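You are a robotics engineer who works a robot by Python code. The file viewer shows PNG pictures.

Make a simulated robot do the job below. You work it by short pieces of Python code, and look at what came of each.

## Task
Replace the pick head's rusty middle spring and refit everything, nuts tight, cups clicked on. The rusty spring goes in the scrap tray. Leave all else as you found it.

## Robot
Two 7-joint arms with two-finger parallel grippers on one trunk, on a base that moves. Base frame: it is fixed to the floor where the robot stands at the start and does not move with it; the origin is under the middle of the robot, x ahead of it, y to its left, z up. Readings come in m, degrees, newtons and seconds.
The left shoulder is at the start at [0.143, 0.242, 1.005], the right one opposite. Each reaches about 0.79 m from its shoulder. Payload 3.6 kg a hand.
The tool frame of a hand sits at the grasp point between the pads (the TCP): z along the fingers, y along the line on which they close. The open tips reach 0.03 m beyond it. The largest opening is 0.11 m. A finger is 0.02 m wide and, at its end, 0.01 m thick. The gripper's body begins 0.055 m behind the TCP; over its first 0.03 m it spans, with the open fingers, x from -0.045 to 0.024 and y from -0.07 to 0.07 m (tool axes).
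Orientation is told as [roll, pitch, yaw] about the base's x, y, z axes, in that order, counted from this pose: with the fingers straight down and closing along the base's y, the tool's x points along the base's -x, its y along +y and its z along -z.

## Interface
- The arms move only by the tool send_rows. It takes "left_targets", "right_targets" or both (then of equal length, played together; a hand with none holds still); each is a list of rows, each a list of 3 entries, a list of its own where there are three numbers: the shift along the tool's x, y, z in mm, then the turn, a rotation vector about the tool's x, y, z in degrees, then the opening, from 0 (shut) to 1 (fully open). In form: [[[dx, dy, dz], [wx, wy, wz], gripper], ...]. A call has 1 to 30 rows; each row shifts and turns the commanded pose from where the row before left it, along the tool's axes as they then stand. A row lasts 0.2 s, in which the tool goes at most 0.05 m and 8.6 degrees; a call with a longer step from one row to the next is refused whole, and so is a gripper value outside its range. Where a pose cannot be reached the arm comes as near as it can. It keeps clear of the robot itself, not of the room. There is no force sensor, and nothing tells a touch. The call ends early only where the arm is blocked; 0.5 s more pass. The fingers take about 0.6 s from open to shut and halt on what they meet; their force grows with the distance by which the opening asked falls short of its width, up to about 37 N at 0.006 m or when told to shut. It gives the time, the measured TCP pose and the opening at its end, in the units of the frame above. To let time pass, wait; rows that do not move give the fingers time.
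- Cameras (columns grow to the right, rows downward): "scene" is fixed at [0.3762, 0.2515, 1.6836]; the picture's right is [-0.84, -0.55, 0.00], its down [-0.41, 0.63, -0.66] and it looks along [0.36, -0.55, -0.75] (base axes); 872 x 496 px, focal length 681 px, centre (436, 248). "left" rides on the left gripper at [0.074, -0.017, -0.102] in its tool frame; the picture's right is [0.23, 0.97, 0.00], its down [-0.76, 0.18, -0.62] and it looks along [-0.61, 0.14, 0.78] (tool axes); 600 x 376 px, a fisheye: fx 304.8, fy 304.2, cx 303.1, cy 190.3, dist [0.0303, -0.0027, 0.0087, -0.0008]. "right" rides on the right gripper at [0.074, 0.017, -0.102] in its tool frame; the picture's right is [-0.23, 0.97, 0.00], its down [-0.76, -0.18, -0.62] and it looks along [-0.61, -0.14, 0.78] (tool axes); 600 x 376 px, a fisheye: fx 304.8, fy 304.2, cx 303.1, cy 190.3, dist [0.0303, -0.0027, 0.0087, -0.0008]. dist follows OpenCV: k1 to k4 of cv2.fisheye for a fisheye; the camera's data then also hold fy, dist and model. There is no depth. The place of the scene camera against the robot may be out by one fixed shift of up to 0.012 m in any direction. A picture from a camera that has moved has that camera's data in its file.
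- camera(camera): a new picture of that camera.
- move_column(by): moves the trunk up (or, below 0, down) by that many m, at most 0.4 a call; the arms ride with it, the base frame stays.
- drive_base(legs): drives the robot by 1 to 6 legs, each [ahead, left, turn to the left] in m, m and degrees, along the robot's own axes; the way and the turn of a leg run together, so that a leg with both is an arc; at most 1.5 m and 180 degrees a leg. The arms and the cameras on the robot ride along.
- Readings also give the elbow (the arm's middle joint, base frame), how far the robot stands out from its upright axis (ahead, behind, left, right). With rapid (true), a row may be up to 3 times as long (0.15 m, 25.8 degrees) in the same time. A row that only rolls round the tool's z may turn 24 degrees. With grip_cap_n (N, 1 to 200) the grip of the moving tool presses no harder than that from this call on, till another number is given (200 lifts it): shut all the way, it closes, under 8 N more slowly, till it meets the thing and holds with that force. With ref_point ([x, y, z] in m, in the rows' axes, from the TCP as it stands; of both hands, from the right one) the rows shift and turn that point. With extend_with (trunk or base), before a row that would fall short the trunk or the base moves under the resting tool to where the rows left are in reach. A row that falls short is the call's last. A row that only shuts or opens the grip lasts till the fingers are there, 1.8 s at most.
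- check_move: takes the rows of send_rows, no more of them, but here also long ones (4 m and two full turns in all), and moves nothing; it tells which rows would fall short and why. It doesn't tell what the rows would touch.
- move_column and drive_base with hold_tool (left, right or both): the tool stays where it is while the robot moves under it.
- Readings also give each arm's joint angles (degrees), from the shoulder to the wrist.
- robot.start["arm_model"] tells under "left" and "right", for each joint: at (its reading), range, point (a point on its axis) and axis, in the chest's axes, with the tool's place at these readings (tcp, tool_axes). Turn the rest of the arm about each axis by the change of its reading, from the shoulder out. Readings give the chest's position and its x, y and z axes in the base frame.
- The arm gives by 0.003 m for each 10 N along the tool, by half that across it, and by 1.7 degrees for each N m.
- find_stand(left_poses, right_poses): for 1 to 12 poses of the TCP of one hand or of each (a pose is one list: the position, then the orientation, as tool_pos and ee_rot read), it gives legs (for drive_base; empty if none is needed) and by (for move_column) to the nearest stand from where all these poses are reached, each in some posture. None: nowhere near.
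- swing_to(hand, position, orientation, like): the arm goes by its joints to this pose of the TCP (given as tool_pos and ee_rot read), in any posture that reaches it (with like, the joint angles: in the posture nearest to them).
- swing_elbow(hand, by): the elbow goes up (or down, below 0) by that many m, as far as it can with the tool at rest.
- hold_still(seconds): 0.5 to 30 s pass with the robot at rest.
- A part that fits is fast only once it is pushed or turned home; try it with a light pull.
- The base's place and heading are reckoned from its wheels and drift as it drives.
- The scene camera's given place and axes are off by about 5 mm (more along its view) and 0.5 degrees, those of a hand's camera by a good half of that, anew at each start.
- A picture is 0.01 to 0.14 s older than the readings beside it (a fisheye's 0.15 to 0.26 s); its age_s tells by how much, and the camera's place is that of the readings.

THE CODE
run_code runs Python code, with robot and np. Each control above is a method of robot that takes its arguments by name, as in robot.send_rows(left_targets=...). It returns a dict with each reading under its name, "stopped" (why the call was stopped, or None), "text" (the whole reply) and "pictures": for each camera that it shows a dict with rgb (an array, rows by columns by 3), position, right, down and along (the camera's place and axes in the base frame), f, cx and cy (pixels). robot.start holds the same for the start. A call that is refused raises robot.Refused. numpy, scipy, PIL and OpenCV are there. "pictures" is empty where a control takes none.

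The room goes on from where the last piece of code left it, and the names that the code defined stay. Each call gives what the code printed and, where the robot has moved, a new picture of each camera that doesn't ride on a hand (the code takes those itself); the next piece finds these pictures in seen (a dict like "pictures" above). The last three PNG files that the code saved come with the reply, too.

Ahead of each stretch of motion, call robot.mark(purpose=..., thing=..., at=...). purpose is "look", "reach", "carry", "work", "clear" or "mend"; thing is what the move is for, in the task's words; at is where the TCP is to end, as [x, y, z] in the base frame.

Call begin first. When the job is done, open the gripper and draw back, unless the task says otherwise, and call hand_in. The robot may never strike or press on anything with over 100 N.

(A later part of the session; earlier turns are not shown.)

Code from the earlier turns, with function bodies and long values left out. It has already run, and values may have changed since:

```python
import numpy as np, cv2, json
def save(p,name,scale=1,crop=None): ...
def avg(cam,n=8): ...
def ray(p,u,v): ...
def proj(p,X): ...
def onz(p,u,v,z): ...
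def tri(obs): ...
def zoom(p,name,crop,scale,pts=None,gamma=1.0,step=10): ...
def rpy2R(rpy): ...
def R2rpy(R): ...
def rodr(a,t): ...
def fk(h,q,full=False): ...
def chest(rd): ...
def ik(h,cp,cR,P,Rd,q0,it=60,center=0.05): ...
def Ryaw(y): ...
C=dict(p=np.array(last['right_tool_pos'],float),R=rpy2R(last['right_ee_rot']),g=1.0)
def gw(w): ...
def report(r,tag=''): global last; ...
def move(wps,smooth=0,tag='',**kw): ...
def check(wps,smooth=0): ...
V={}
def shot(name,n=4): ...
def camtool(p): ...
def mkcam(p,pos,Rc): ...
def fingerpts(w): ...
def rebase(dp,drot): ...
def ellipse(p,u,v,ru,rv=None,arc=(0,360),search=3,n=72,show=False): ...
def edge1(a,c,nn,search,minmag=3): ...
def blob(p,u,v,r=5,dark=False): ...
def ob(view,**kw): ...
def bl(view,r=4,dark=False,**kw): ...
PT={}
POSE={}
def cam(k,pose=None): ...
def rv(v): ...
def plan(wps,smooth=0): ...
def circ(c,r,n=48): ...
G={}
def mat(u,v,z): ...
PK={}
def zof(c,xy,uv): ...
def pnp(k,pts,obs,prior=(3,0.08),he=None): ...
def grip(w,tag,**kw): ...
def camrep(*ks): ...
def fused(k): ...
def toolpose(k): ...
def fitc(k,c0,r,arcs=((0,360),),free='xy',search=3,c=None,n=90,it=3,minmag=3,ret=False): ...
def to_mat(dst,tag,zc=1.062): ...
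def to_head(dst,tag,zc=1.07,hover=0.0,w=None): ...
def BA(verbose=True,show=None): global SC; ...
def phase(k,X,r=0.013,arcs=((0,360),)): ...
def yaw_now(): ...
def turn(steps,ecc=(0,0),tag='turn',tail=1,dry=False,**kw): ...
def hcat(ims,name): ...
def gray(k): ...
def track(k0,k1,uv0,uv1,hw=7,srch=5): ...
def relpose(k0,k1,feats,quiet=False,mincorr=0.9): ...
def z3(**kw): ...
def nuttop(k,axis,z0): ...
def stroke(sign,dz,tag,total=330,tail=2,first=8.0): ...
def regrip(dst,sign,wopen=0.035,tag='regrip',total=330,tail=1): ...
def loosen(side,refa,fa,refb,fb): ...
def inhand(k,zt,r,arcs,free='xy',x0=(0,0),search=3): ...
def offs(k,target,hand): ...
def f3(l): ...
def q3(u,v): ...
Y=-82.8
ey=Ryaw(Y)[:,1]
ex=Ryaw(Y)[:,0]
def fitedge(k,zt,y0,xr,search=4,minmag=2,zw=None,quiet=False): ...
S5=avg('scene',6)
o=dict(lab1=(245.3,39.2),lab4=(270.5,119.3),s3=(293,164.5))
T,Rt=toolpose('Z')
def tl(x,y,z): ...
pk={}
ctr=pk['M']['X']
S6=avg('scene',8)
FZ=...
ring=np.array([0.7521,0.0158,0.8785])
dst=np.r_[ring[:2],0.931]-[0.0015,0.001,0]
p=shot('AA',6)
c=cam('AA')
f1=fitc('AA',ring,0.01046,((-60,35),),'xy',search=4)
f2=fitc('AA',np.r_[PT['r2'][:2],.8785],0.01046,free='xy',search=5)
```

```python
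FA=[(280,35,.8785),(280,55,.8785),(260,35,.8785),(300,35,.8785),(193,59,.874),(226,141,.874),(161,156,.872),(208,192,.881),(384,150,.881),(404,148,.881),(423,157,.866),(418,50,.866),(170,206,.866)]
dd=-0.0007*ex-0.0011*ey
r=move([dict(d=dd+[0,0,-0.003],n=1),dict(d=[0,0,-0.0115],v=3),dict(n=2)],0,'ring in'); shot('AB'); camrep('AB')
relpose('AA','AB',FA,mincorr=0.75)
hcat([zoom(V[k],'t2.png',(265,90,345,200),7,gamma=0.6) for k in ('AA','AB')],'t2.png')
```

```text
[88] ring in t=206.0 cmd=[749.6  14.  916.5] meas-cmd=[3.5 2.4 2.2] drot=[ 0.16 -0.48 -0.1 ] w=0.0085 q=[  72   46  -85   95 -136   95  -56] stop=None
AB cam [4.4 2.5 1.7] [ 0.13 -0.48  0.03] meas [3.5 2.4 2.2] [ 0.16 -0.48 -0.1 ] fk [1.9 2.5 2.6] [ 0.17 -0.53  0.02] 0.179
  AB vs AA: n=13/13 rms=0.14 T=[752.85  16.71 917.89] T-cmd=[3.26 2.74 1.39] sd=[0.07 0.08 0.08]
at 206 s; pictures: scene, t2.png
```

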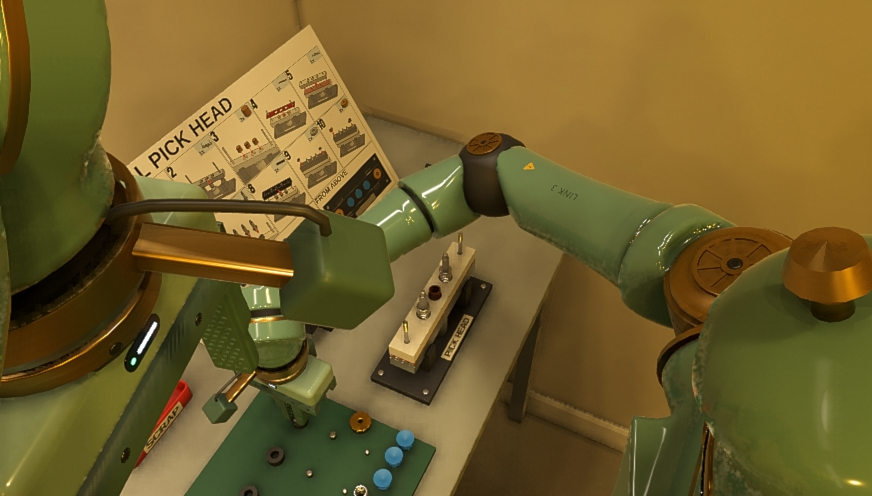

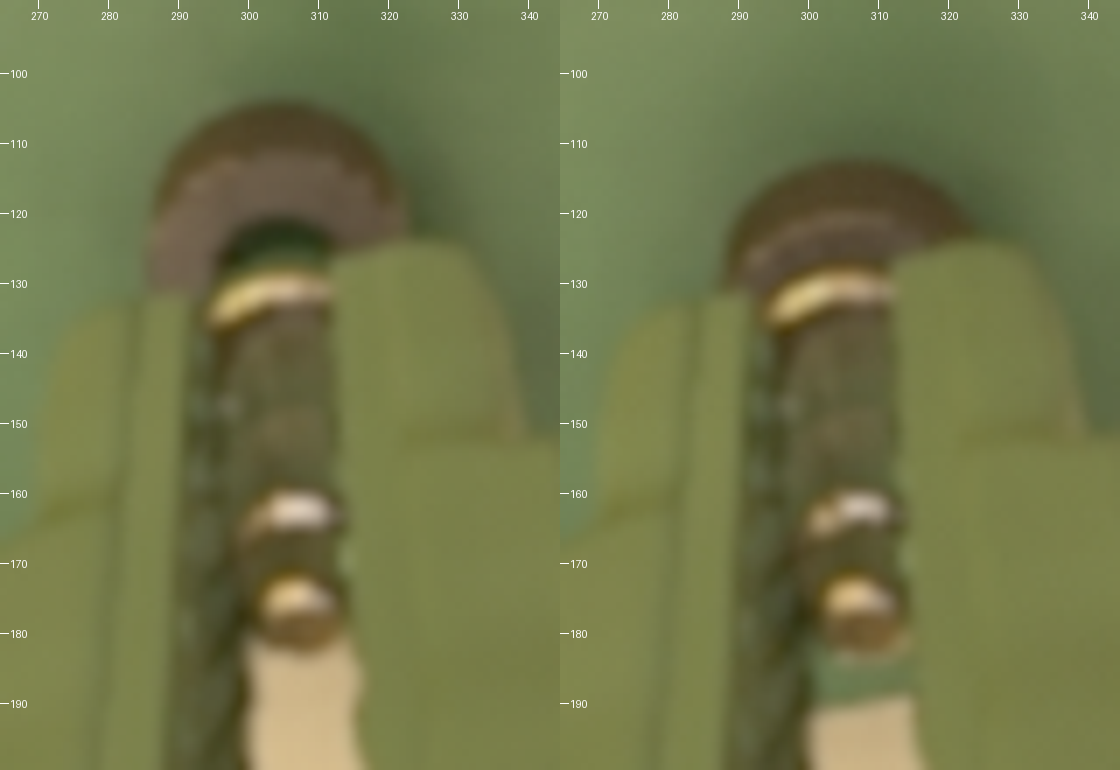

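```python
robot.mark(purpose='clear',thing='middle stem',at=list(C['p']+[0,0,0.05]))
move([dict(d=[0,0,0.001],n=1),dict(w=0.026,n=1)],0,'release stem'); shot('AC'); PK['stem']=C['p'].copy()
zoom(V['AC'],'e2.png',(265,90,345,200),5,gamma=0.6)
G['spring']=np.array([0.6846-0.0020,-0.1993-0.0010,0.9832])
robot.mark(purpose='reach',thing='rusty spring',at=list(G['spring']))
r=move([dict(d=[0,0,0.04],v=14),dict(p=np.r_[0.745,-0.02,1.02]),dict(p=np.r_[0.715,-0.15,1.06],w=0.029),dict(p=G['spring']+[0.002,0.002,0.065],v=30),dict(p=G['spring']+[0,0,0.018],v=16),dict(n=2)],2,'spring hover')
p=shot('AD',6); c=cam('AD'); camrep('AD')
relpose('Z3','AD',[(294,46,.951),(306,96,.951),(293,82,.996),(306,113,.962),(271,122,.871),(258,55,.871),(266,85,.871),(276,112,.871),(325,65,.951),(349,40,.871),(246,41,.871)],mincorr=0.75)
f=fitc('AD',np.r_[pk['M']['X'][:2],.962],0.008,((100,260),),'xyr',search=3); f2=fitc('AD',np.r_[pk['M']['X'][:2],.951],0.0093,((-80,80),),'xyr',search=3)
zoom(p,'r.png',(240,20,380,240),6,np.vstack([f['uv'],f2['uv']]),gamma=0.8)
```

```text
[89] release stem t=206.9 cmd=[749.6  14.  917.5] meas-cmd=[1.4 0.9 0.3] drot=[-0.09 -0.11 -0.1 ] w=0.0258 q=[  72   46  -85   94 -136   96  -56] stop=None
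[90] spring hover t=210.5 cmd=[ 682.6 -200.3 1001.2] meas-cmd=[ 1.4 -0.1  1.1] drot=[ 0.03 -0.2  -0.  ] w=0.0287 q=[  79   89  -87  121 -126   94  -73] stop=None
AD cam [ 2.3  0.1 -0.4] [ 0.06 -0.25 -0.06] meas [ 1.4 -0.1  1.1] [ 0.03 -0.2  -0.  ] fk [ 0.5 -1.1  1.1] [-0.03 -0.24 -0.05] 0.178
  AD vs Z3: n=9/11 rms=0.18 T=[ 684.5  -200.9   999.74] T-cmd=[ 1.9  -0.6  -1.46] sd=[0.13 0.14 0.36]
  AD circle W=[ 684.5 -199.6  962. ] r=7.96 tool=[ 1.02 -0.01 37.75] n=40/40 mad=0.25
  AD circle W=[ 684.7 -199.5  951. ] r=9.37 tool=[ 1.1   0.11 48.75] n=40/40 mad=0.05
at 211 s; pictures: scene, e2.png, r.png
```

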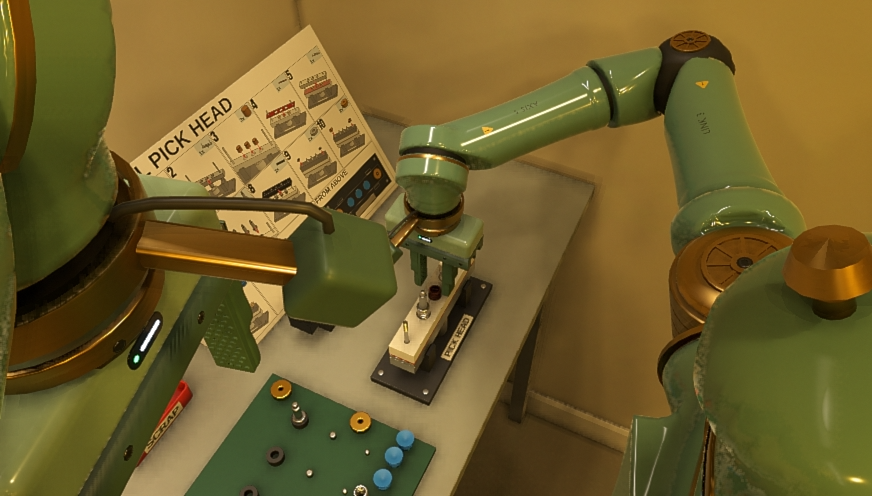

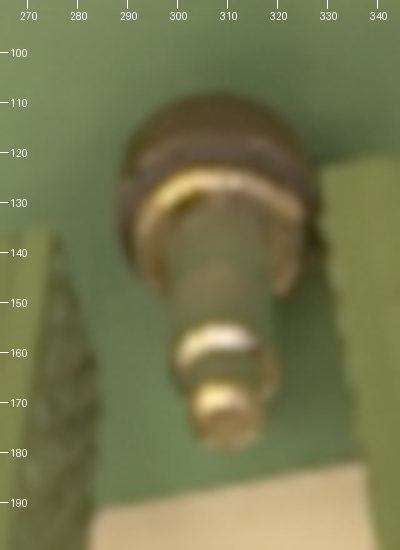

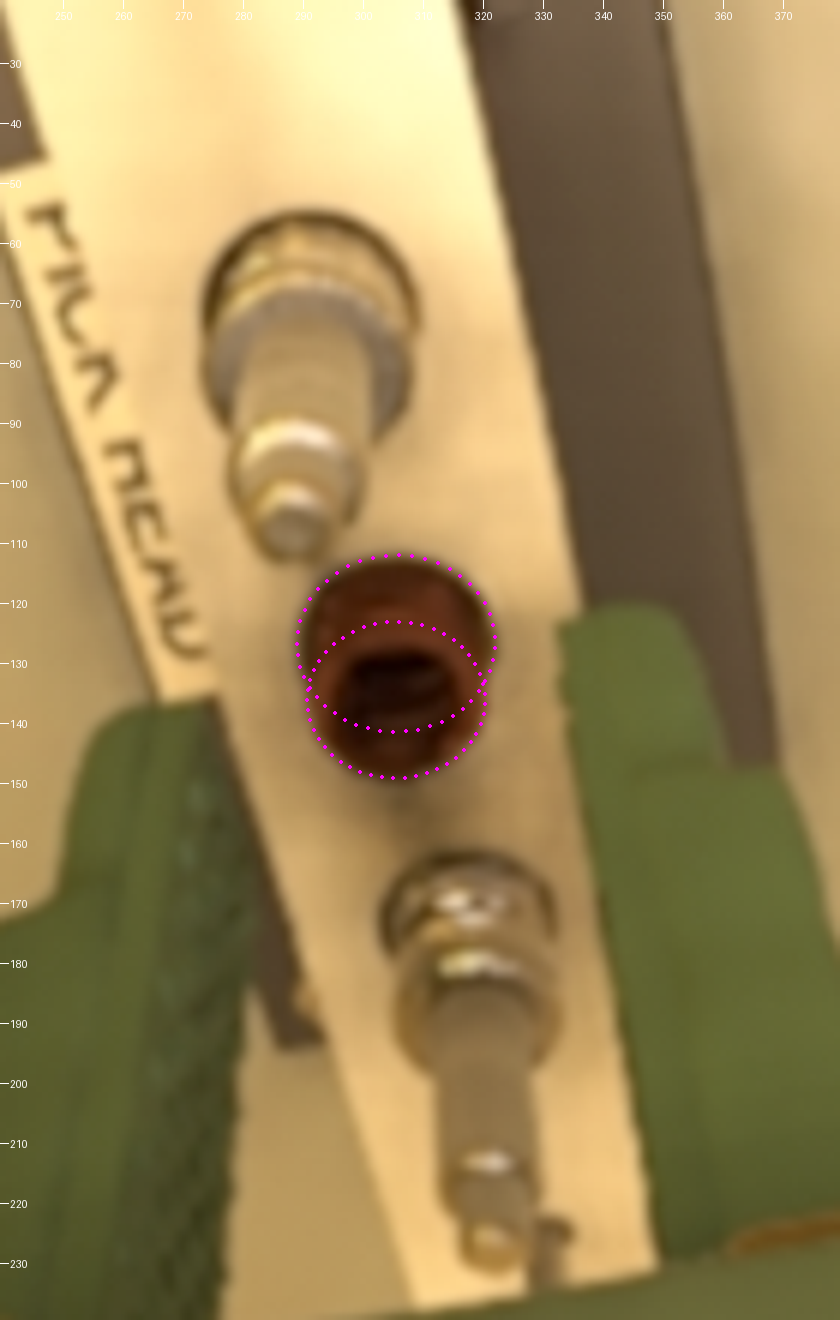

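```python
G['spring']=np.r_[C['p'][:2],0.9837]+0.0009*ex
r=move([dict(p=G['spring']+[0,0,0.006],n=1),dict(p=G['spring'],n=2),dict(n=1)],0,'spring pre'); shot('AE')
d=grip(0.012,'spring grip'); shot('AE2'); camrep('AE','AE2')
robot.mark(purpose='carry',thing='rusty spring',at=[0.915,0.115,0.915])
r=move([dict(d=[0,0,0.016],v=4),dict(d=[0,0,0.024],v=12),dict(n=2)],0,'spring lift'); shot('AE3',6); camrep('AE3')
S7=avg('scene',8); zoom(S7,'r2.png',(395,230,475,330),9,gamma=0.8)
hcat([zoom(V[k],'t2.png',(255,30,355,235),6,gamma=0.8) for k in ('AE','AE2','AE3')],'t2.png')
cv=cam('v0'); cA=cam('A')
print('tray rim',tri([(SC,134,358),(cv,319.3,198.7),(cA,501.5,192)]),tri([(SC,69,430),(cv,366.5,198.5),(cA,552.5,166)]),tri([(SC,190.5,386),(cv,319.5,167),(cA,489,146.5)]),tri([(SC,132,462),(cv,371.5,167),(cA,550,125)]))
```

```text
[91] spring pre t=211.4 cmd=[ 682.5 -199.4  983.7] meas-cmd=[2.9 2.4 0.2] drot=[-0.07 -0.21  0.  ] w=0.0287 q=[  77   88  -88  120 -126   91  -71] stop=None
[92] spring grip t=212.5 cmd=[ 682.5 -199.4  983.7] meas-cmd=[3.3 2.2 0.4] drot=[ 0.01 -0.1  -0.  ] w=0.0163 q=[  77   88  -88  120 -126   91  -71] stop=None
   shift in tool axes mm [-0.25  0.37 -0.2 ] cam [-0.79  0.71 -1.1 ]
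AE cam [ 3.1  0.7 -0.9] [-0.01 -0.15 -0.09] meas [2.9 2.4 0.2] [-0.07 -0.21  0.  ] fk [1.1 0.5 1.7] [ 0.01 -0.27  0.03] 0.178
AE2 cam [3.9 0.1 0.1] [ 0.05 -0.13 -0.08] meas [3.3 2.2 0.4] [ 0.01 -0.1  -0.  ] fk [1.3 0.4 1.5] [ 0.   -0.13  0.05] 0.178
[93] spring lift t=214.3 cmd=[ 682.5 -199.4 1023.7] meas-cmd=[ 4.3  0.4 -0.4] drot=[ 0.02 -0.2  -0.1 ] w=0.0163 q=[  80   90  -84  122 -125   99  -75] stop=None
AE3 cam [ 3.9  0.7 -0.6] [ 0.07 -0.08 -0.03] meas [ 4.3  0.4 -0.4] [ 0.02 -0.2  -0.1 ] fk [ 1.3 -0.3  1.2] [ 0.03 -0.13 -0.01] 0.178
tray rim (array([0.9904, 0.0727, 0.8936]), [0.39, 0.69, 0.32]) (array([0.9796, 0.1871, 0.8903]), [0.72, 0.26, 0.6]) (array([0.903 , 0.0602, 0.8791]), [1.91, 7.12, 7.77]) (array([0.8836, 0.1732, 0.8925]), [4.71, 3.38, 1.38])
at 214 s; pictures: scene, r2.png, t2.png
```

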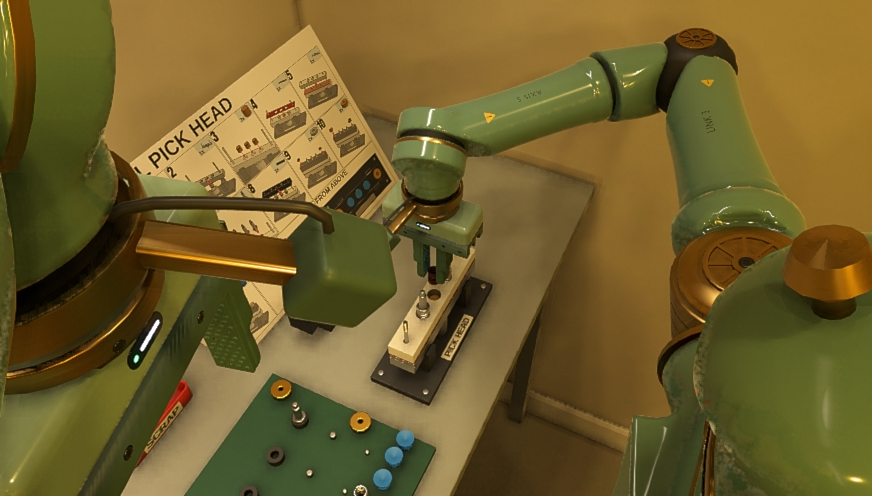

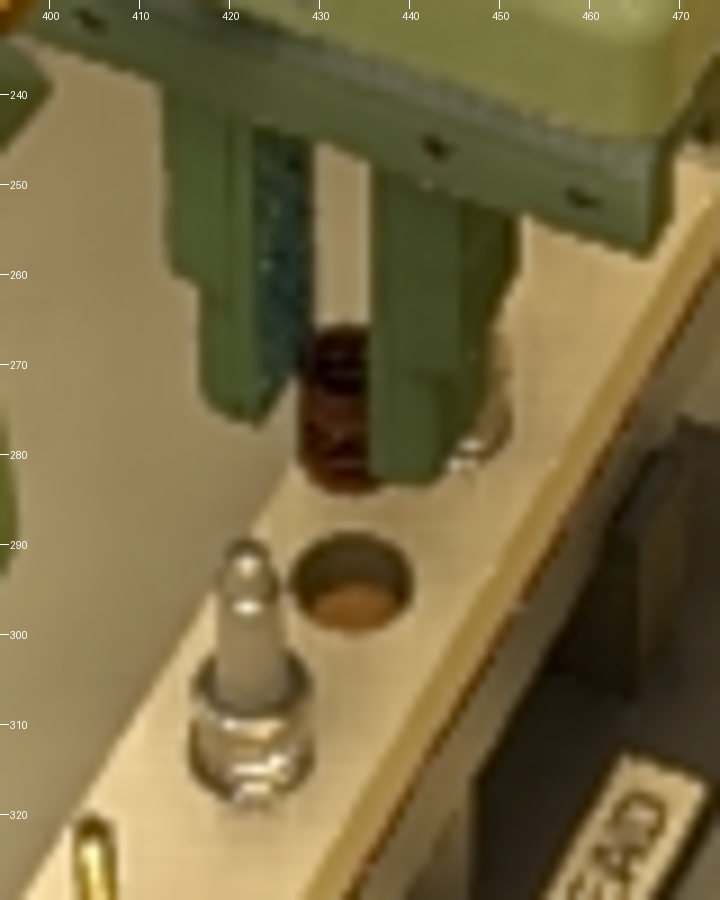

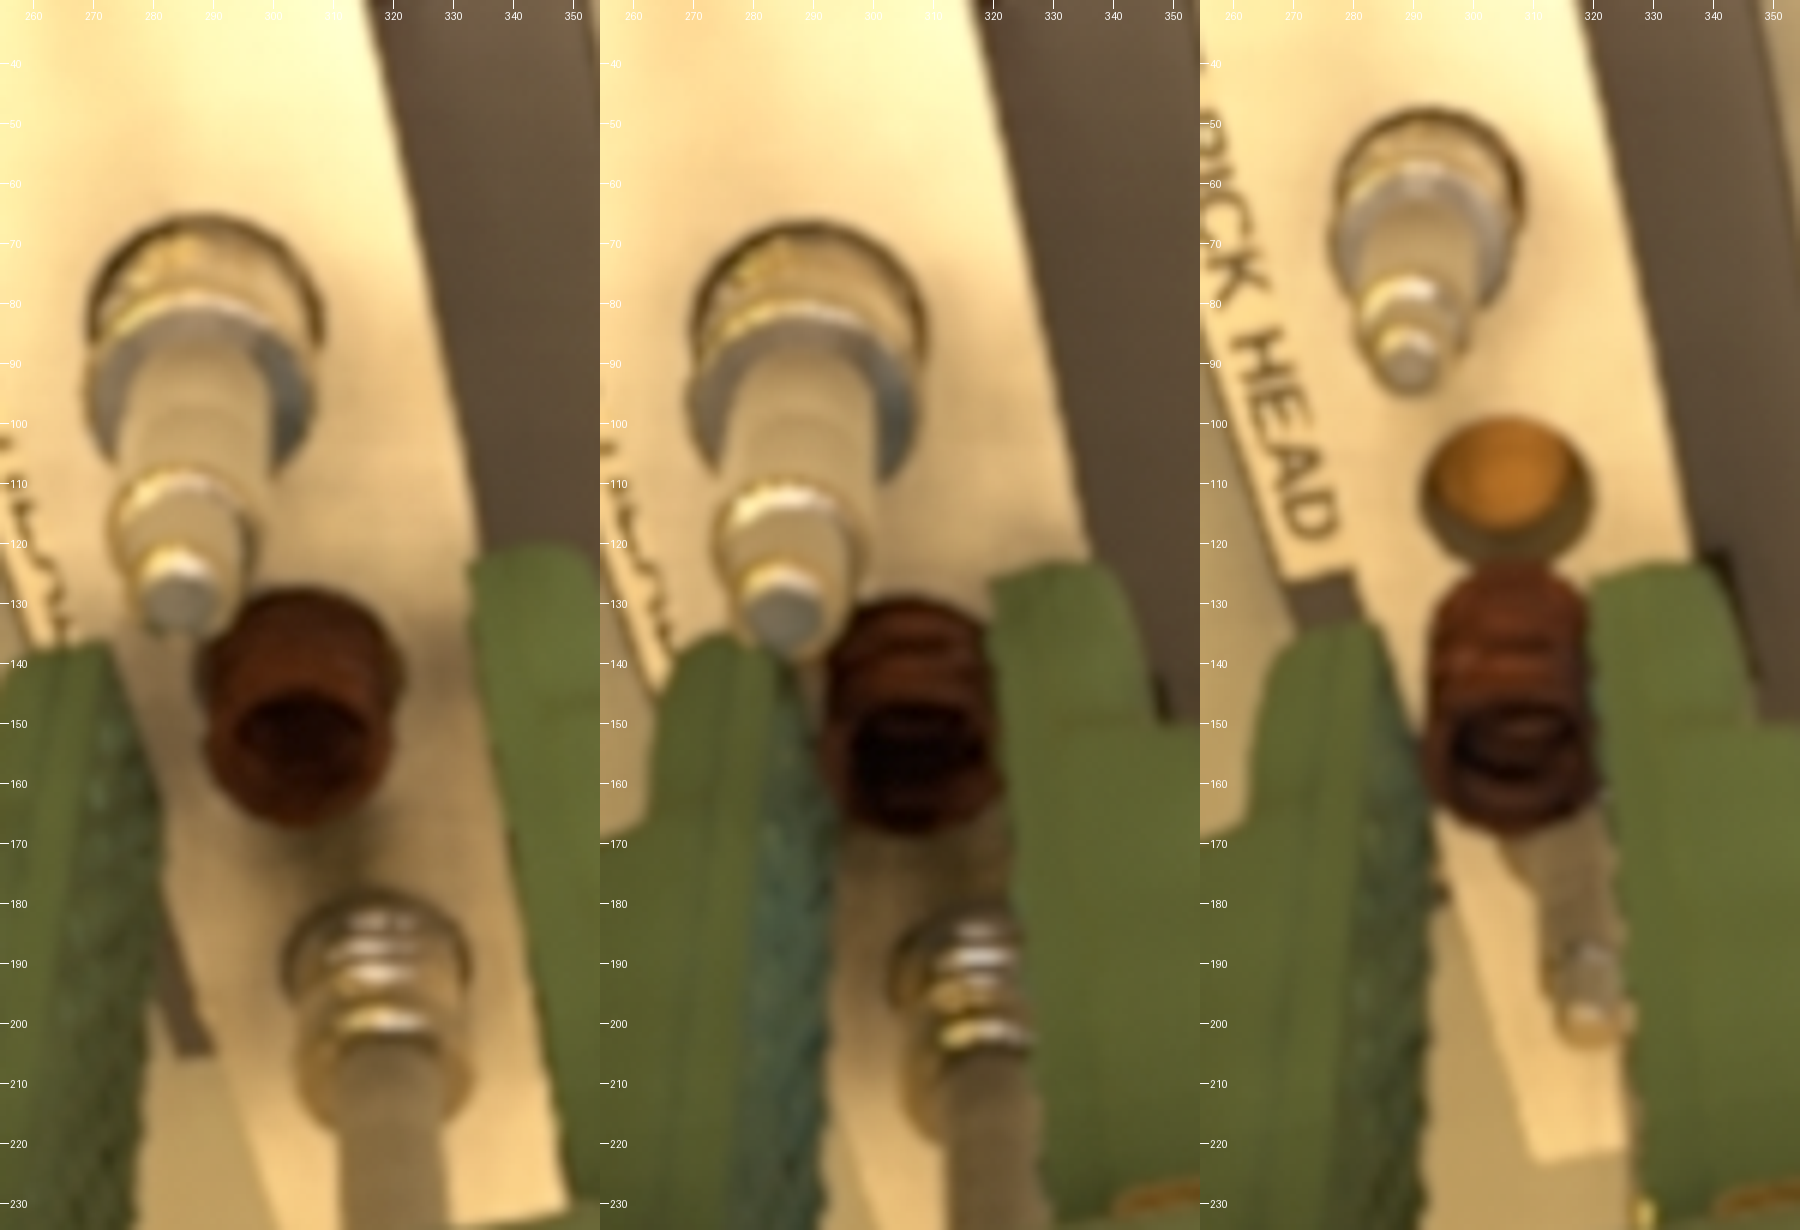

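```python
AEsp=inhand('AE3',21.5,0.008,((120,240),),'xy')
dirn=np.array([0.926,0.378,0]); Rtr=rv(np.radians(23)*np.cross([0,0,-1.],dirn))@Ryaw(-45)
foot=np.array([0.930,0.112,0.8675+0.0035])
dst=foot-Rtr@np.array([0,0,0.0445]); print(dst,Rtr[:,2])
for sy in(-1,1):
    for sx in(-1,1): print([(dst+Rtr@np.array([sx*.01,sy*t,z])).round(3) for t,z in((.024,.03),(.029,.005))])
wp=[dict(d=[0,0,0.028],v=20),dict(p=np.r_[0.72,-0.15,1.062],v=30),dict(p=np.r_[0.82,0.02,1.03],R=rv(np.radians(14)*np.cross([0,0,-1.],dirn))@Ryaw(-58)),dict(p=dst+[-0.004,-0.002,0.045],R=Rtr,v=30),dict(n=1)]
check(wp+[dict(p=dst)],2)
```

```text
AE3 circle W=[ 686.2 -199.4 1001.8] r=8.00 tool=[-1.05 -0.1  21.5 ] n=30/30 mad=0.13
[0.9139 0.1054 0.912 ] [ 0.3618  0.1477 -0.9205]
[array([0.916, 0.086, 0.877]), array([0.904, 0.079, 0.898])]
[array([0.903, 0.101, 0.874]), array([0.89 , 0.094, 0.895])]
[array([0.947, 0.119, 0.895]), array([0.941, 0.119, 0.919])]
[array([0.933, 0.133, 0.891]), array([0.927, 0.133, 0.916])]
21 every row is in reach
at 214 s; pictures: scene
```

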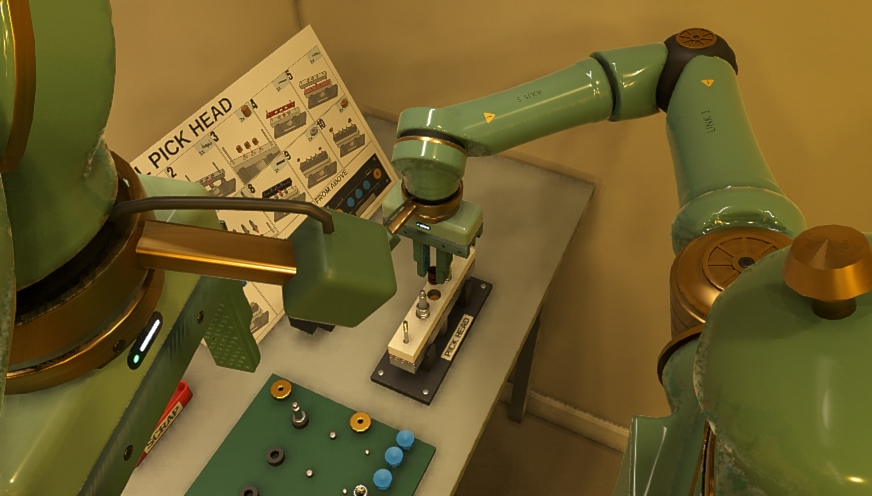

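```python
foot=np.array([0.941,0.116,0.8675+0.0035]); dst=foot-Rtr@np.array([0,0,0.0445])-[0.002,0.001,0]
wp=[dict(d=[0,0,0.028],v=20),dict(p=np.r_[0.72,-0.15,1.062],v=30),dict(p=np.r_[0.82,0.02,1.03],R=rv(np.radians(14)*np.cross([0,0,-1.],dirn))@Ryaw(-58)),dict(p=dst+[-0.003,-0.001,0.04],R=Rtr,v=30),dict(n=1)]
rows,*_=plan(wp+[dict(p=dst)],2); ck=robot.check_move(right_targets=rows)['text']; print(ck)
if 'every row' in ck:
    r=move(wp,2,'tray hover'); p=shot('AF'); c=cam('AF'); camrep('AF')
    pts=[foot]+[dst+[0.002,0.001,0]+Rtr@np.array([sx*.01,sy*t,z]) for sx in(-1,1) for sy in (-1,1) for t,z in((.022,.03),(.027,.005))]
    zoom(p,'r.png',(100,0,500,260),4,proj(c,np.array(pts)),gamma=0.8,step=20)
```

```text
every row is in reach
[94] tray hover t=218.5 cmd=[919.9 107.4 952. ] meas-cmd=[0.6 2.6 2.4] drot=[-0.05 -0.08  0.05] w=0.0163 q=[  78   24  -82   55 -136   73 -100] stop=None
AF cam [1.9 2.1 0.4] [ 0.14 -0.16  0.1 ] meas [0.6 2.6 2.4] [-0.05 -0.08  0.05] fk [-0.   3.   2.5] [ 0.08 -0.12  0.  ] 0.177
at 219 s; pictures: scene, r.png
```

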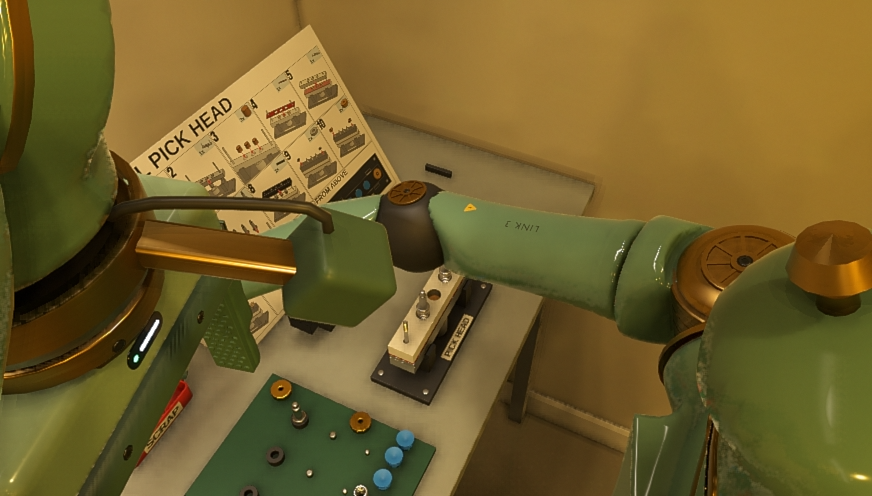

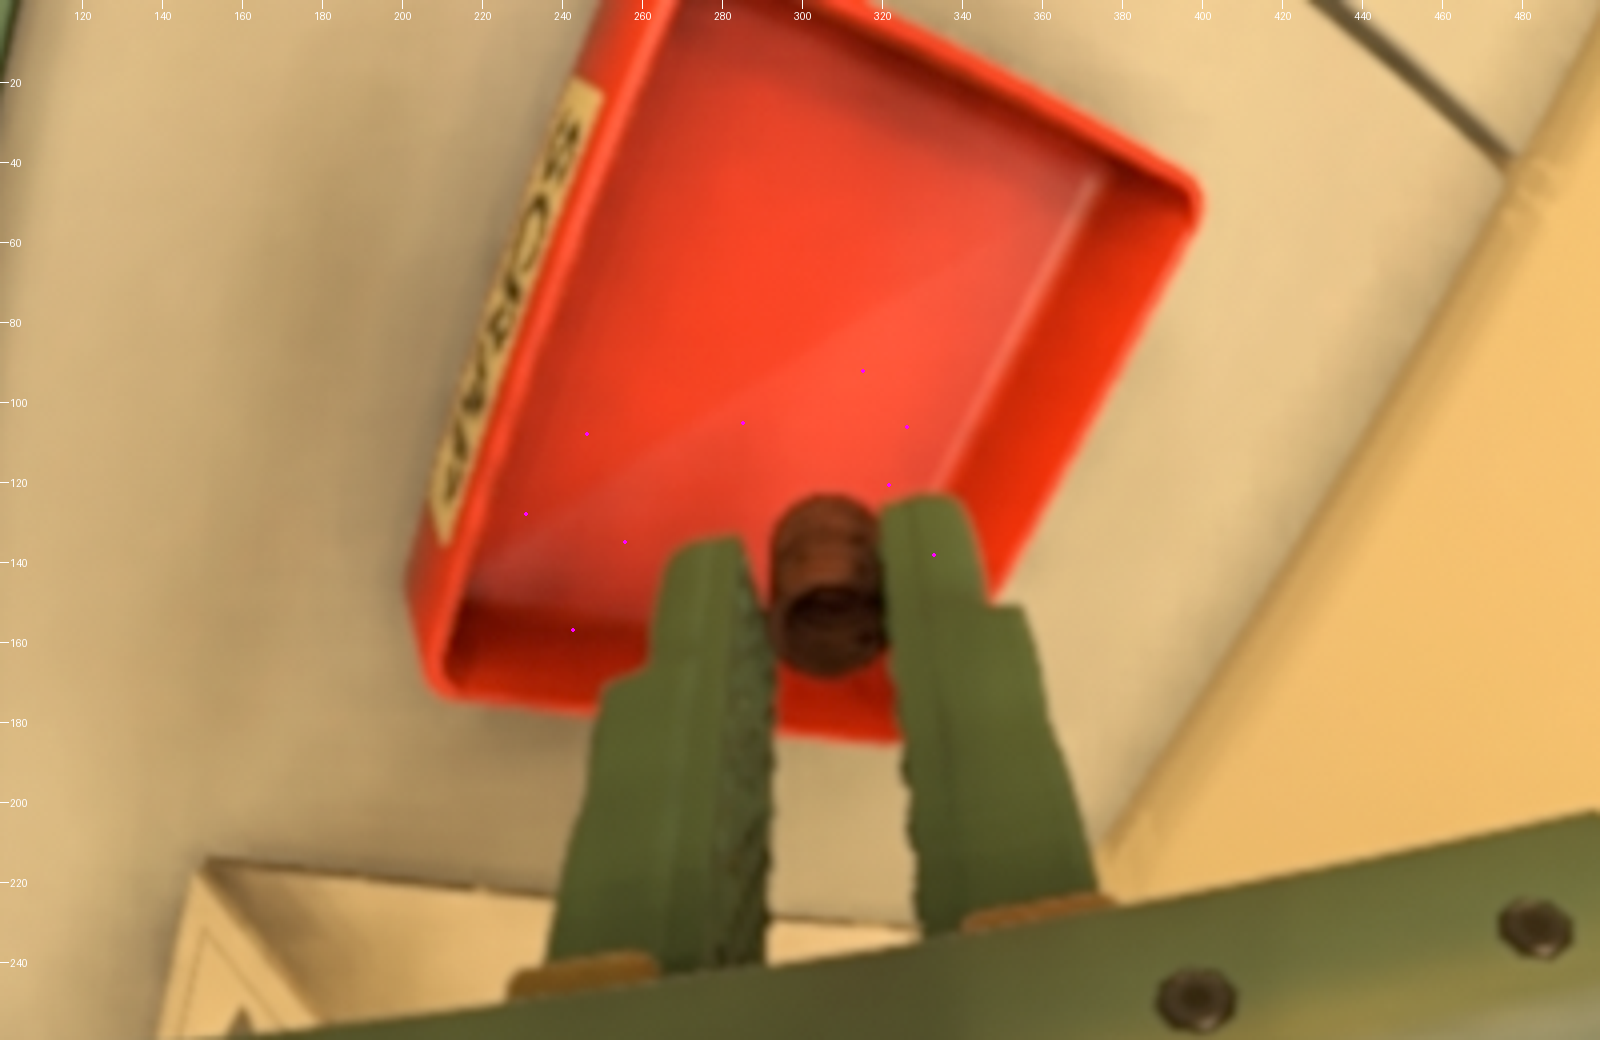

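```python
r=move([dict(p=dst+[0.001,0,0.008],v=14),dict(p=dst+[0.001,0,-0.0015],n=2),dict(n=1)],0,'tray down'); shot('AG')
robot.mark(purpose='clear',thing='rusty spring',at=list(dst+[-0.01,0,0.05]))
r=move([dict(w=0.026,n=1),dict(d=[-0.004,-0.002,0.016],v=8),dict(d=[-0.006,-0.002,0.03],v=16),dict(n=1)],0,'tray release'); shot('AG2')
hcat([zoom(V[k],'t2.png',(190,20,400,200),4,gamma=0.8,step=20) for k in ('AG','AG2')],'t2.png')
```

```text
[95] tray down t=220.1 cmd=[923.9 108.4 910.5] meas-cmd=[2.4 0.6 1.1] drot=[ 0.02 -0.01 -0.05] w=0.0163 q=[  74   20  -82   46 -134   66 -102] stop=None
[96] tray release t=222.4 cmd=[913.9 104.4 956.5] meas-cmd=[0.8 0.1 1.2] drot=[ 0.09 -0.22  0.08] w=0.0261 q=[  79   26  -84   59 -136   73  -98] stop=None
at 222 s; pictures: scene, t2.png
```

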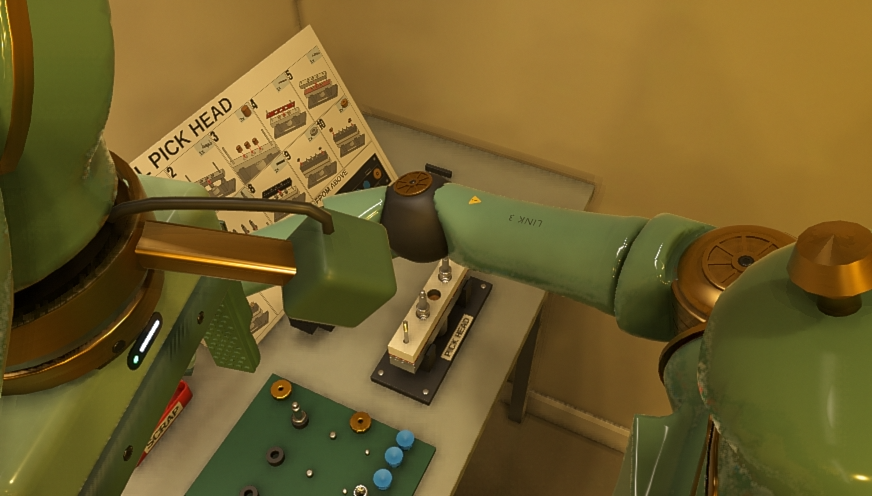

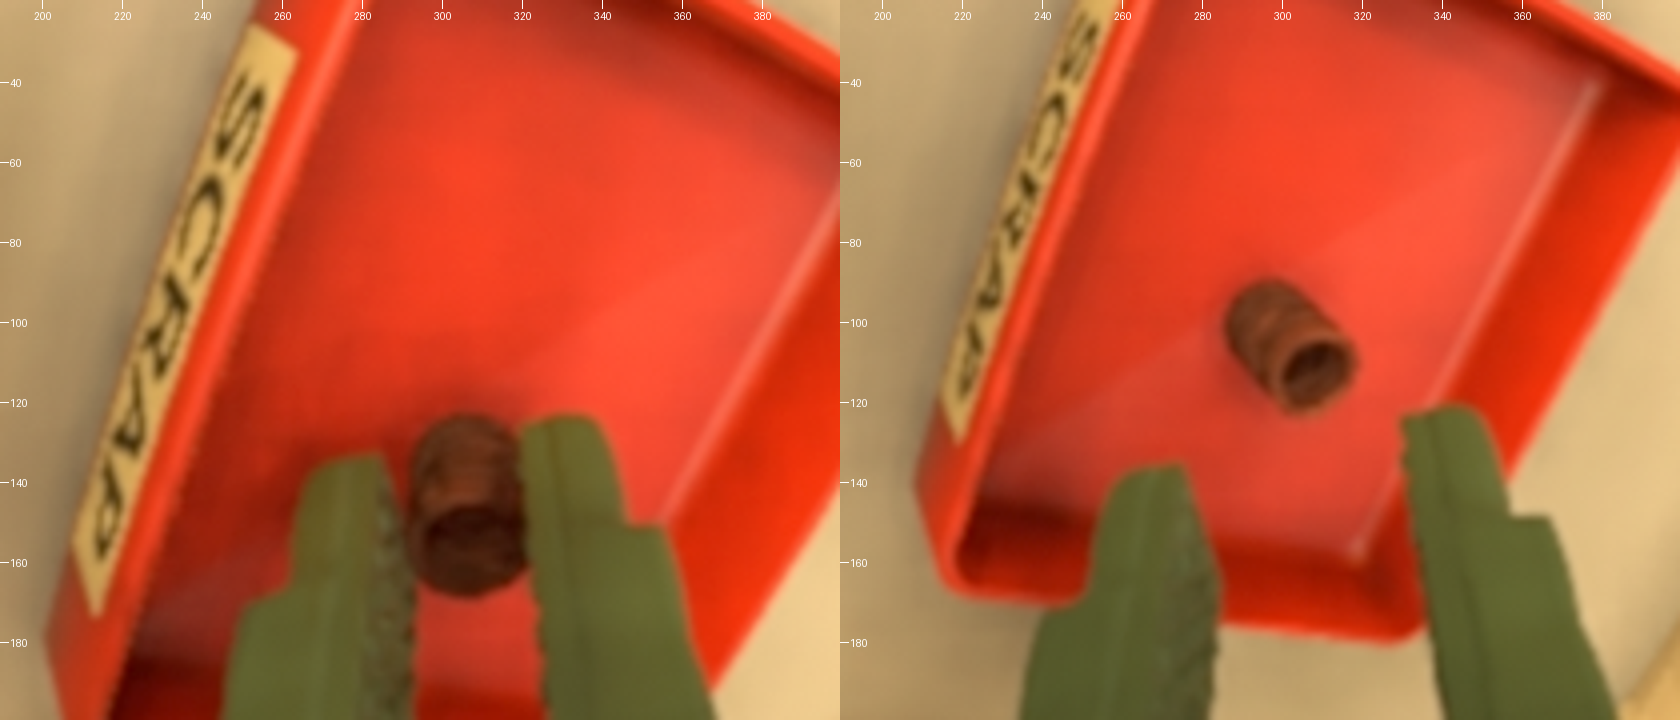

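```python
G['new']=np.array([0.6246-0.002,0.0534-0.0003,0.9113])
robot.mark(purpose='reach',thing='new spring',at=list(G['new']))
r=move([dict(p=np.r_[0.86,0.095,0.995],R=rv(np.radians(18)*np.cross([0,0,-1.],dirn))@Ryaw(-53)),dict(p=G['new']+[0.03,0.004,0.085],yaw=Y),dict(p=G['new']+[0,0,0.05],v=26),dict(p=G['new']+[0,0,0.015],v=13),dict(n=2)],2,'new hover')
p=shot('AH',6); c=cam('AH'); camrep('AH')
f=fitc('AH',PT['spr'],0.0083,((100,260),),'xyr',search=4)
zoom(p,'r.png',(180,0,480,240),5,np.vstack([f['uv'],proj(c,np.vstack([PT[k] for k in ('cp1','cp2','cp3','sp1','sp2','sp3','pegA','pegB','kL')]))]),gamma=0.8)
```

```text
[97] new hover t=226.1 cmd=[622.6  53.1 926.3] meas-cmd=[ 1.6  1.5 -2.1] drot=[-0.09 -0.11 -0.2 ] w=0.0261 q=[  68   44  -86  118 -147  104  -35] stop=None
AH cam [ 4.5 -0.1 -2. ] [-0.07 -0.19 -0.13] meas [ 1.6  1.5 -2.1] [-0.09 -0.11 -0.2 ] fk [ 2.5  0.9 -2.2] [-0.14 -0.18 -0.21] 0.176
  AH circle W=[624.8  54.2 890.4] r=7.93 tool=[ 0.02 -0.44 33.9 ] n=40/40 mad=0.13
at 226 s; pictures: scene, r.png
```

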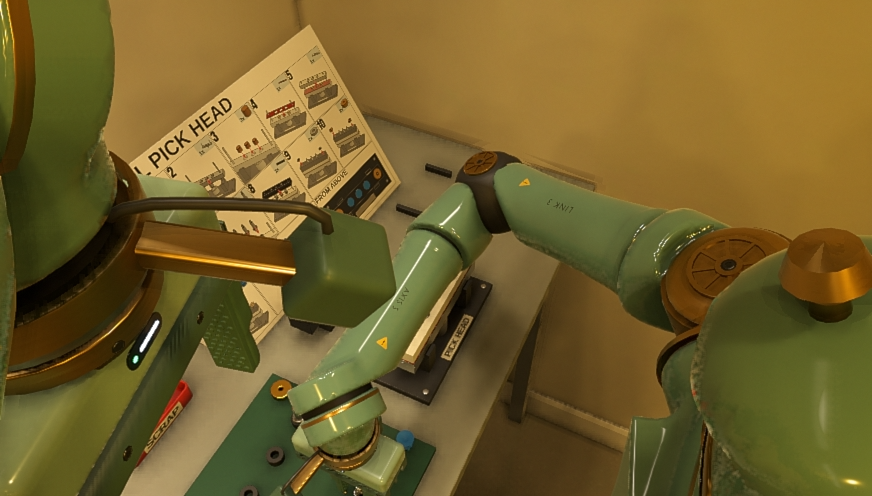

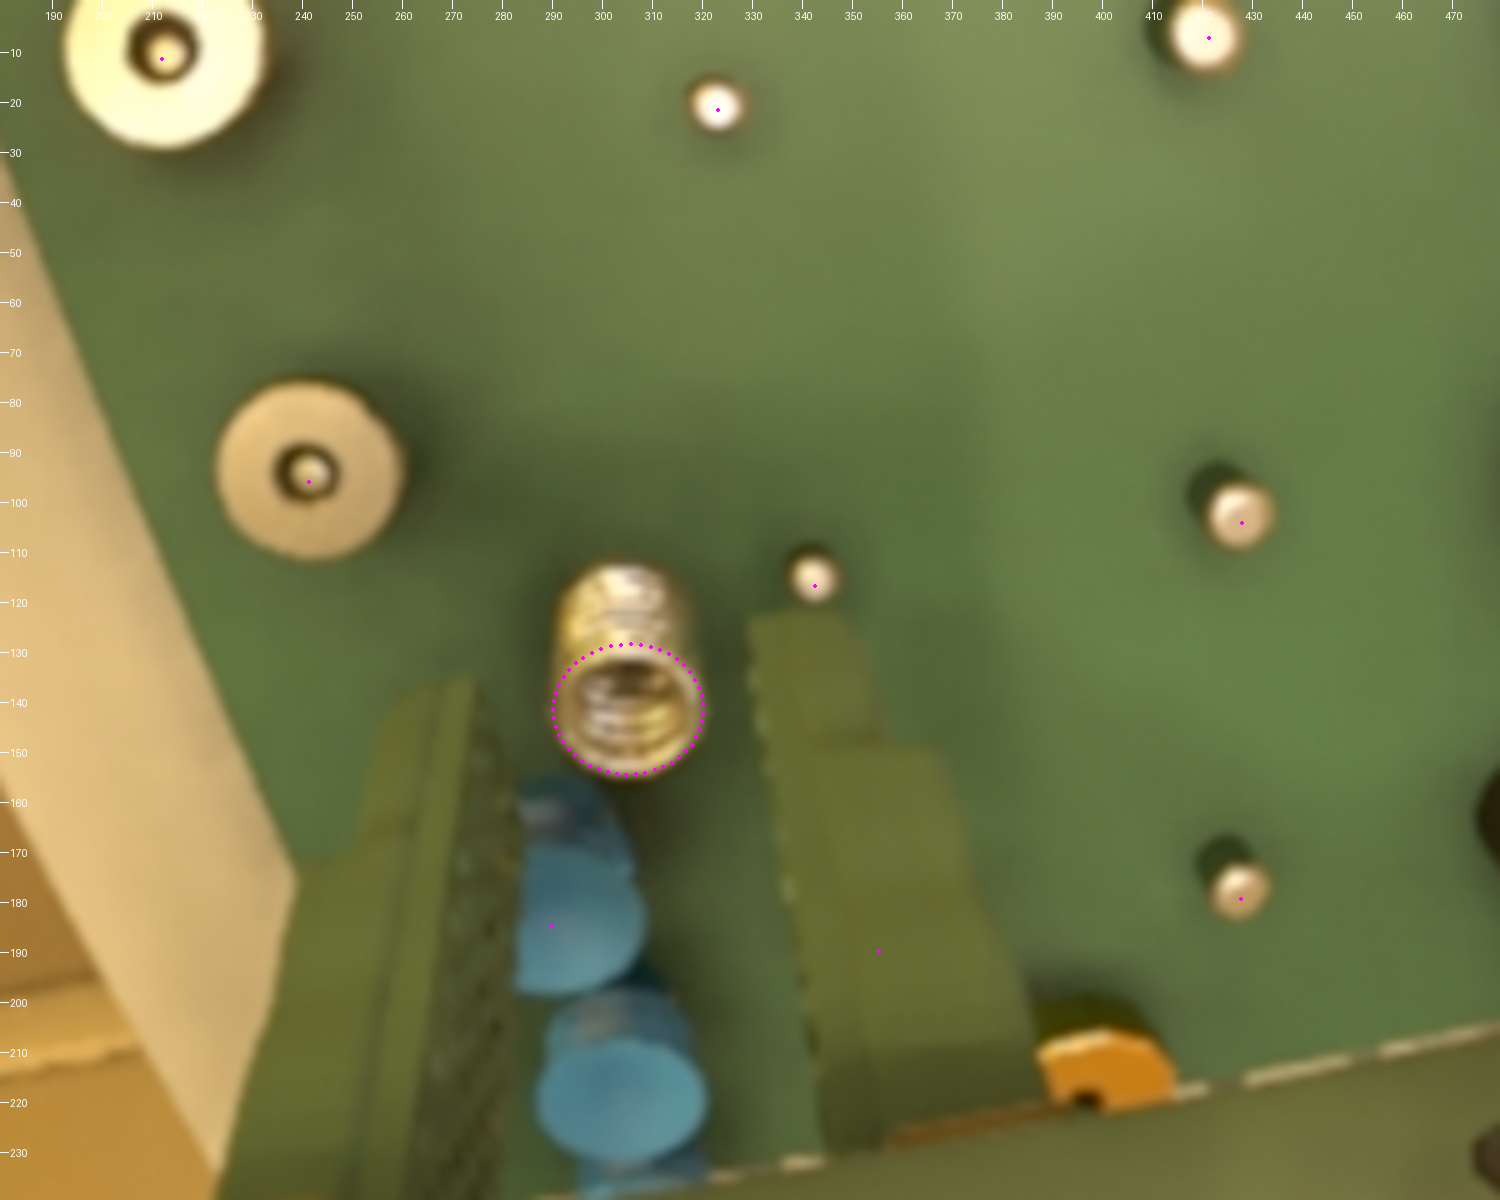

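```python
o=dict(sp3=(323,20.8),sp2=(342.2,115.2),cp3=(420.4,6.5),cp2=(427.5,102.6),cp1=(427.3,177.8),pegA=(241.3,94.3),pegB=(212.3,10.3))
pnp('AH',[PT[k] for k in o],list(o.values()),prior=(3,0.15)); f=fitc('AH',PT['spr'],0.008,((100,260),),'xy',search=4)
dz=0.9117-POSE['AH'][0][2]
r=move([dict(d=ex*f['tool'][0]/1000+ey*(f['tool'][1]-0.3)/1000+[0,0,dz+0.005],n=1),dict(d=[0,0,-0.005],n=2),dict(n=1)],0,'new pre')
d=grip(0.012,'new grip'); shot('AI')
FH=[(323,21,.872),(427,101,.874),(427,176,.874),(241,94,.878),(224,94,.878),(241,110,.878),(212,27,.878),(195,70,.866),(225,145,.866),(420,10,.874)]
relpose('AH','AI',FH,mincorr=0.75); zs=(POSE['AI'][0][2]-0.8902)*1000; print('spring top at tool z',zs)
f=inhand('AI',zs,0.008,((120,240),))
robot.mark(purpose='carry',thing='new spring',at=[0.6846,-0.1994,0.9835])
dst=np.array([0.6847-0.002,-0.1994-0.0006,1.0025])
r=move([dict(d=[0,0,0.03],v=12),dict(p=np.r_[0.632,0.02,1.02]),dict(p=np.r_[0.655,-0.085,1.065]),dict(p=dst+[-0.002,0.004,0.062],v=34),dict(p=dst+[0,0,0.03],v=16),dict(p=dst,v=10),dict(n=2)],2,'pocket hover')
p=shot('AJ',6); camrep('AJ')
FD=[(291,57,.951),(274,72,.951),(308,70,.951),(288,106,.996),(255,75,.871),(263,105,.871),(270,125,.871),(330,90,.951),(355,60,.871),(245,47,.871),(319,10,.93)]
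relpose('AD','AJ',FD,mincorr=0.75)
f=inhand('AJ',zs,0.008,((120,240),)); f2=fitc('AJ',np.r_[pk['M']['X'][:2],.951],0.00935,((-75,60),),'xy',search=4); f3_=fitc('AJ',pk['L']['X'],0.0096,((-85,85),),'xy',search=4)
zoom(p,'r.png',(240,20,380,240),6,np.vstack([f['uv'],f2['uv']]),gamma=0.8)
```

```text
AH pnp [ 2.69  0.81 -0.74 -0.05 -0.05 -0.1 ] rms 0.16
  AH circle W=[624.8  53.2 890.4] r=8.00 tool=[-0.64 -0.59 35.13] n=40/40 mad=0.13
[98] new pre t=227.2 cmd=[621.8  52.3 912.4] meas-cmd=[ 2.8  0.3 -1.3] drot=[-0.09 -0.11 -0.2 ] w=0.0261 q=[  67   44  -87  117 -148  102  -34] stop=None
[99] new grip t=228.1 cmd=[621.8  52.3 912.4] meas-cmd=[ 2.7 -0.2 -1.1] drot=[-0.09 -0.11 -0.2 ] w=0.0161 q=[  67   44  -87  118 -148  102  -34] stop=None
   shift in tool axes mm [-0.48 -0.16 -0.2 ] cam [-0.5  -0.06 -0.2 ]
  AI vs AH: n=9/10 rms=0.11 T=[624.86  52.09 910.86] T-cmd=[ 3.07 -0.25 -1.59] sd=[0.11 0.08 0.11]
spring top at tool z 20.656879187803902
  AI circle W=[624.6  52.3 890.2] r=8.00 tool=[ 0.25 -0.17 20.66] n=30/30 mad=0.09
[100] pocket hover t=233.0 cmd=[ 682.7 -200.  1002.5] meas-cmd=[ 2.8  1.2 -0.7] drot=[-0.09 -0.11 -0.1 ] w=0.0161 q=[  76   89  -83  121 -126   95  -73] stop=None
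AJ cam [ 4.7 -1.  -1.3] [-0.07 -0.09 -0.04] meas [ 2.8  1.2 -0.7] [-0.09 -0.11 -0.1 ] fk [ 2.2  1.3 -1.7] [-0.08 -0.16 -0.16] 0.175
  AJ vs AD: n=10/11 rms=0.35 T=[ 685.4  -199.91  999.78] T-cmd=[ 2.7   0.09 -2.72] sd=[0.16 0.18 0.51]
  AJ circle W=[ 685.7 -199.5  979.1] r=8.00 tool=[ 0.27  0.27 20.66] n=23/30 mad=0.23
  AJ circle W=[ 685.1 -199.2  951. ] r=9.35 tool=[ 0.56 -0.46 48.78] n=34/34 mad=0.06
  AJ circle W=[ 680.7 -166.4  951. ] r=9.60 tool=[33.6  -0.61 48.92] n=43/43 mad=0.05
at 233 s; pictures: scene, r.png
```

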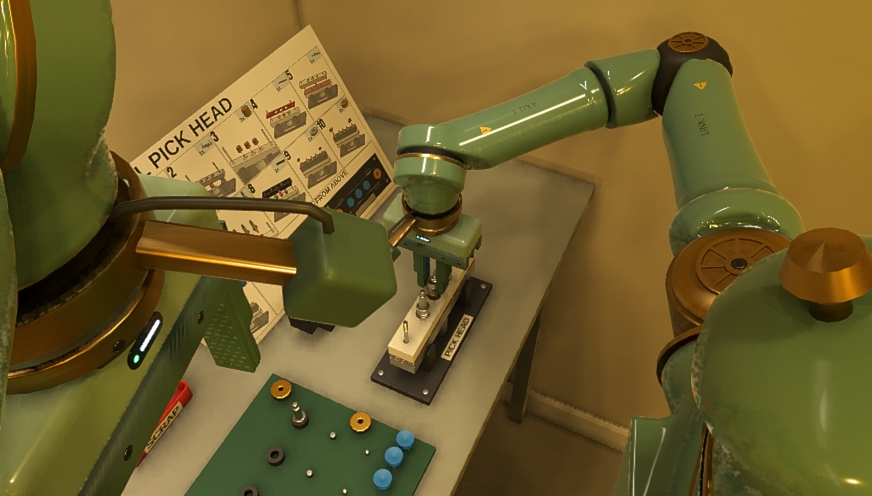

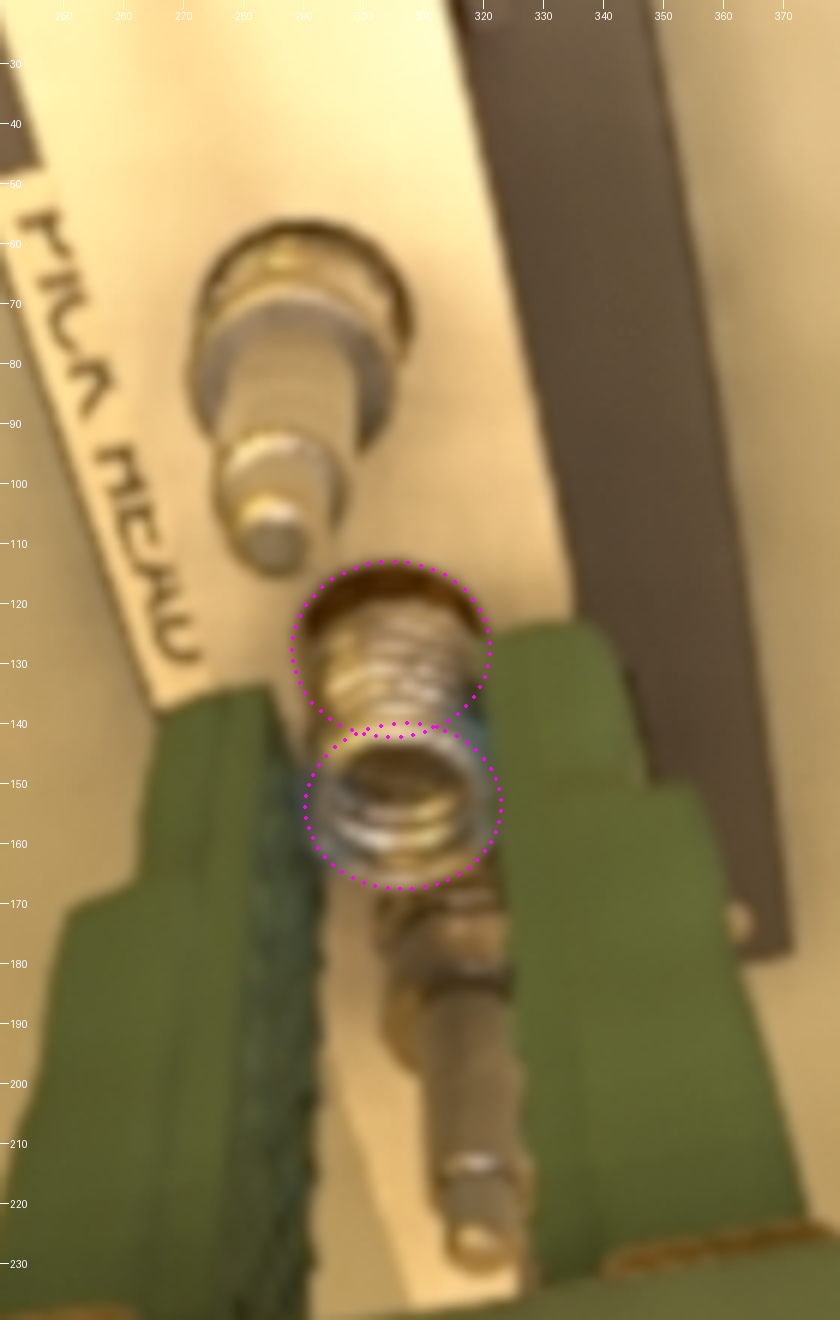

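```python
r=move([dict(d=-0.0005*ey+[0,0,-0.003],n=1),dict(d=[0,0,-0.0155],v=4),dict(n=2)],0,'pocket in'); shot('AK'); camrep('AE2','AK')
FE=[(289,68,.951),(271,85,.951),(308,83,.951),(255,125,.871),(333,110,.951),(327,85,.951),(318,50,.951),(352,50,.871)]
hcat([zoom(V[k],'t2.png',(245,30,365,235),6,gamma=0.8) for k in ('AE2','AK')],'t2.png')
```

```text
[101] pocket in t=234.5 cmd=[ 682.2 -200.1  984. ] meas-cmd=[2.5 0.1 4.8] drot=[-0.29 -0.14 -0.2 ] w=0.0161 q=[  74   88  -84  120 -126   93  -72] stop=None
AE2 cam [3.9 0.1 0.1] [ 0.05 -0.13 -0.08] meas [3.3 2.2 0.4] [ 0.01 -0.1  -0.  ] fk [1.3 0.4 1.5] [ 0.   -0.13  0.05] 0.178
AK cam [ 3.4 -0.2  5.1] [-0.33 -0.06 -0.25] meas [2.5 0.1 4.8] [-0.29 -0.14 -0.2 ] fk [2.5 0.9 4.2] [-0.32 -0.15 -0.29] 0.175
at 235 s; pictures: scene, t2.png
```

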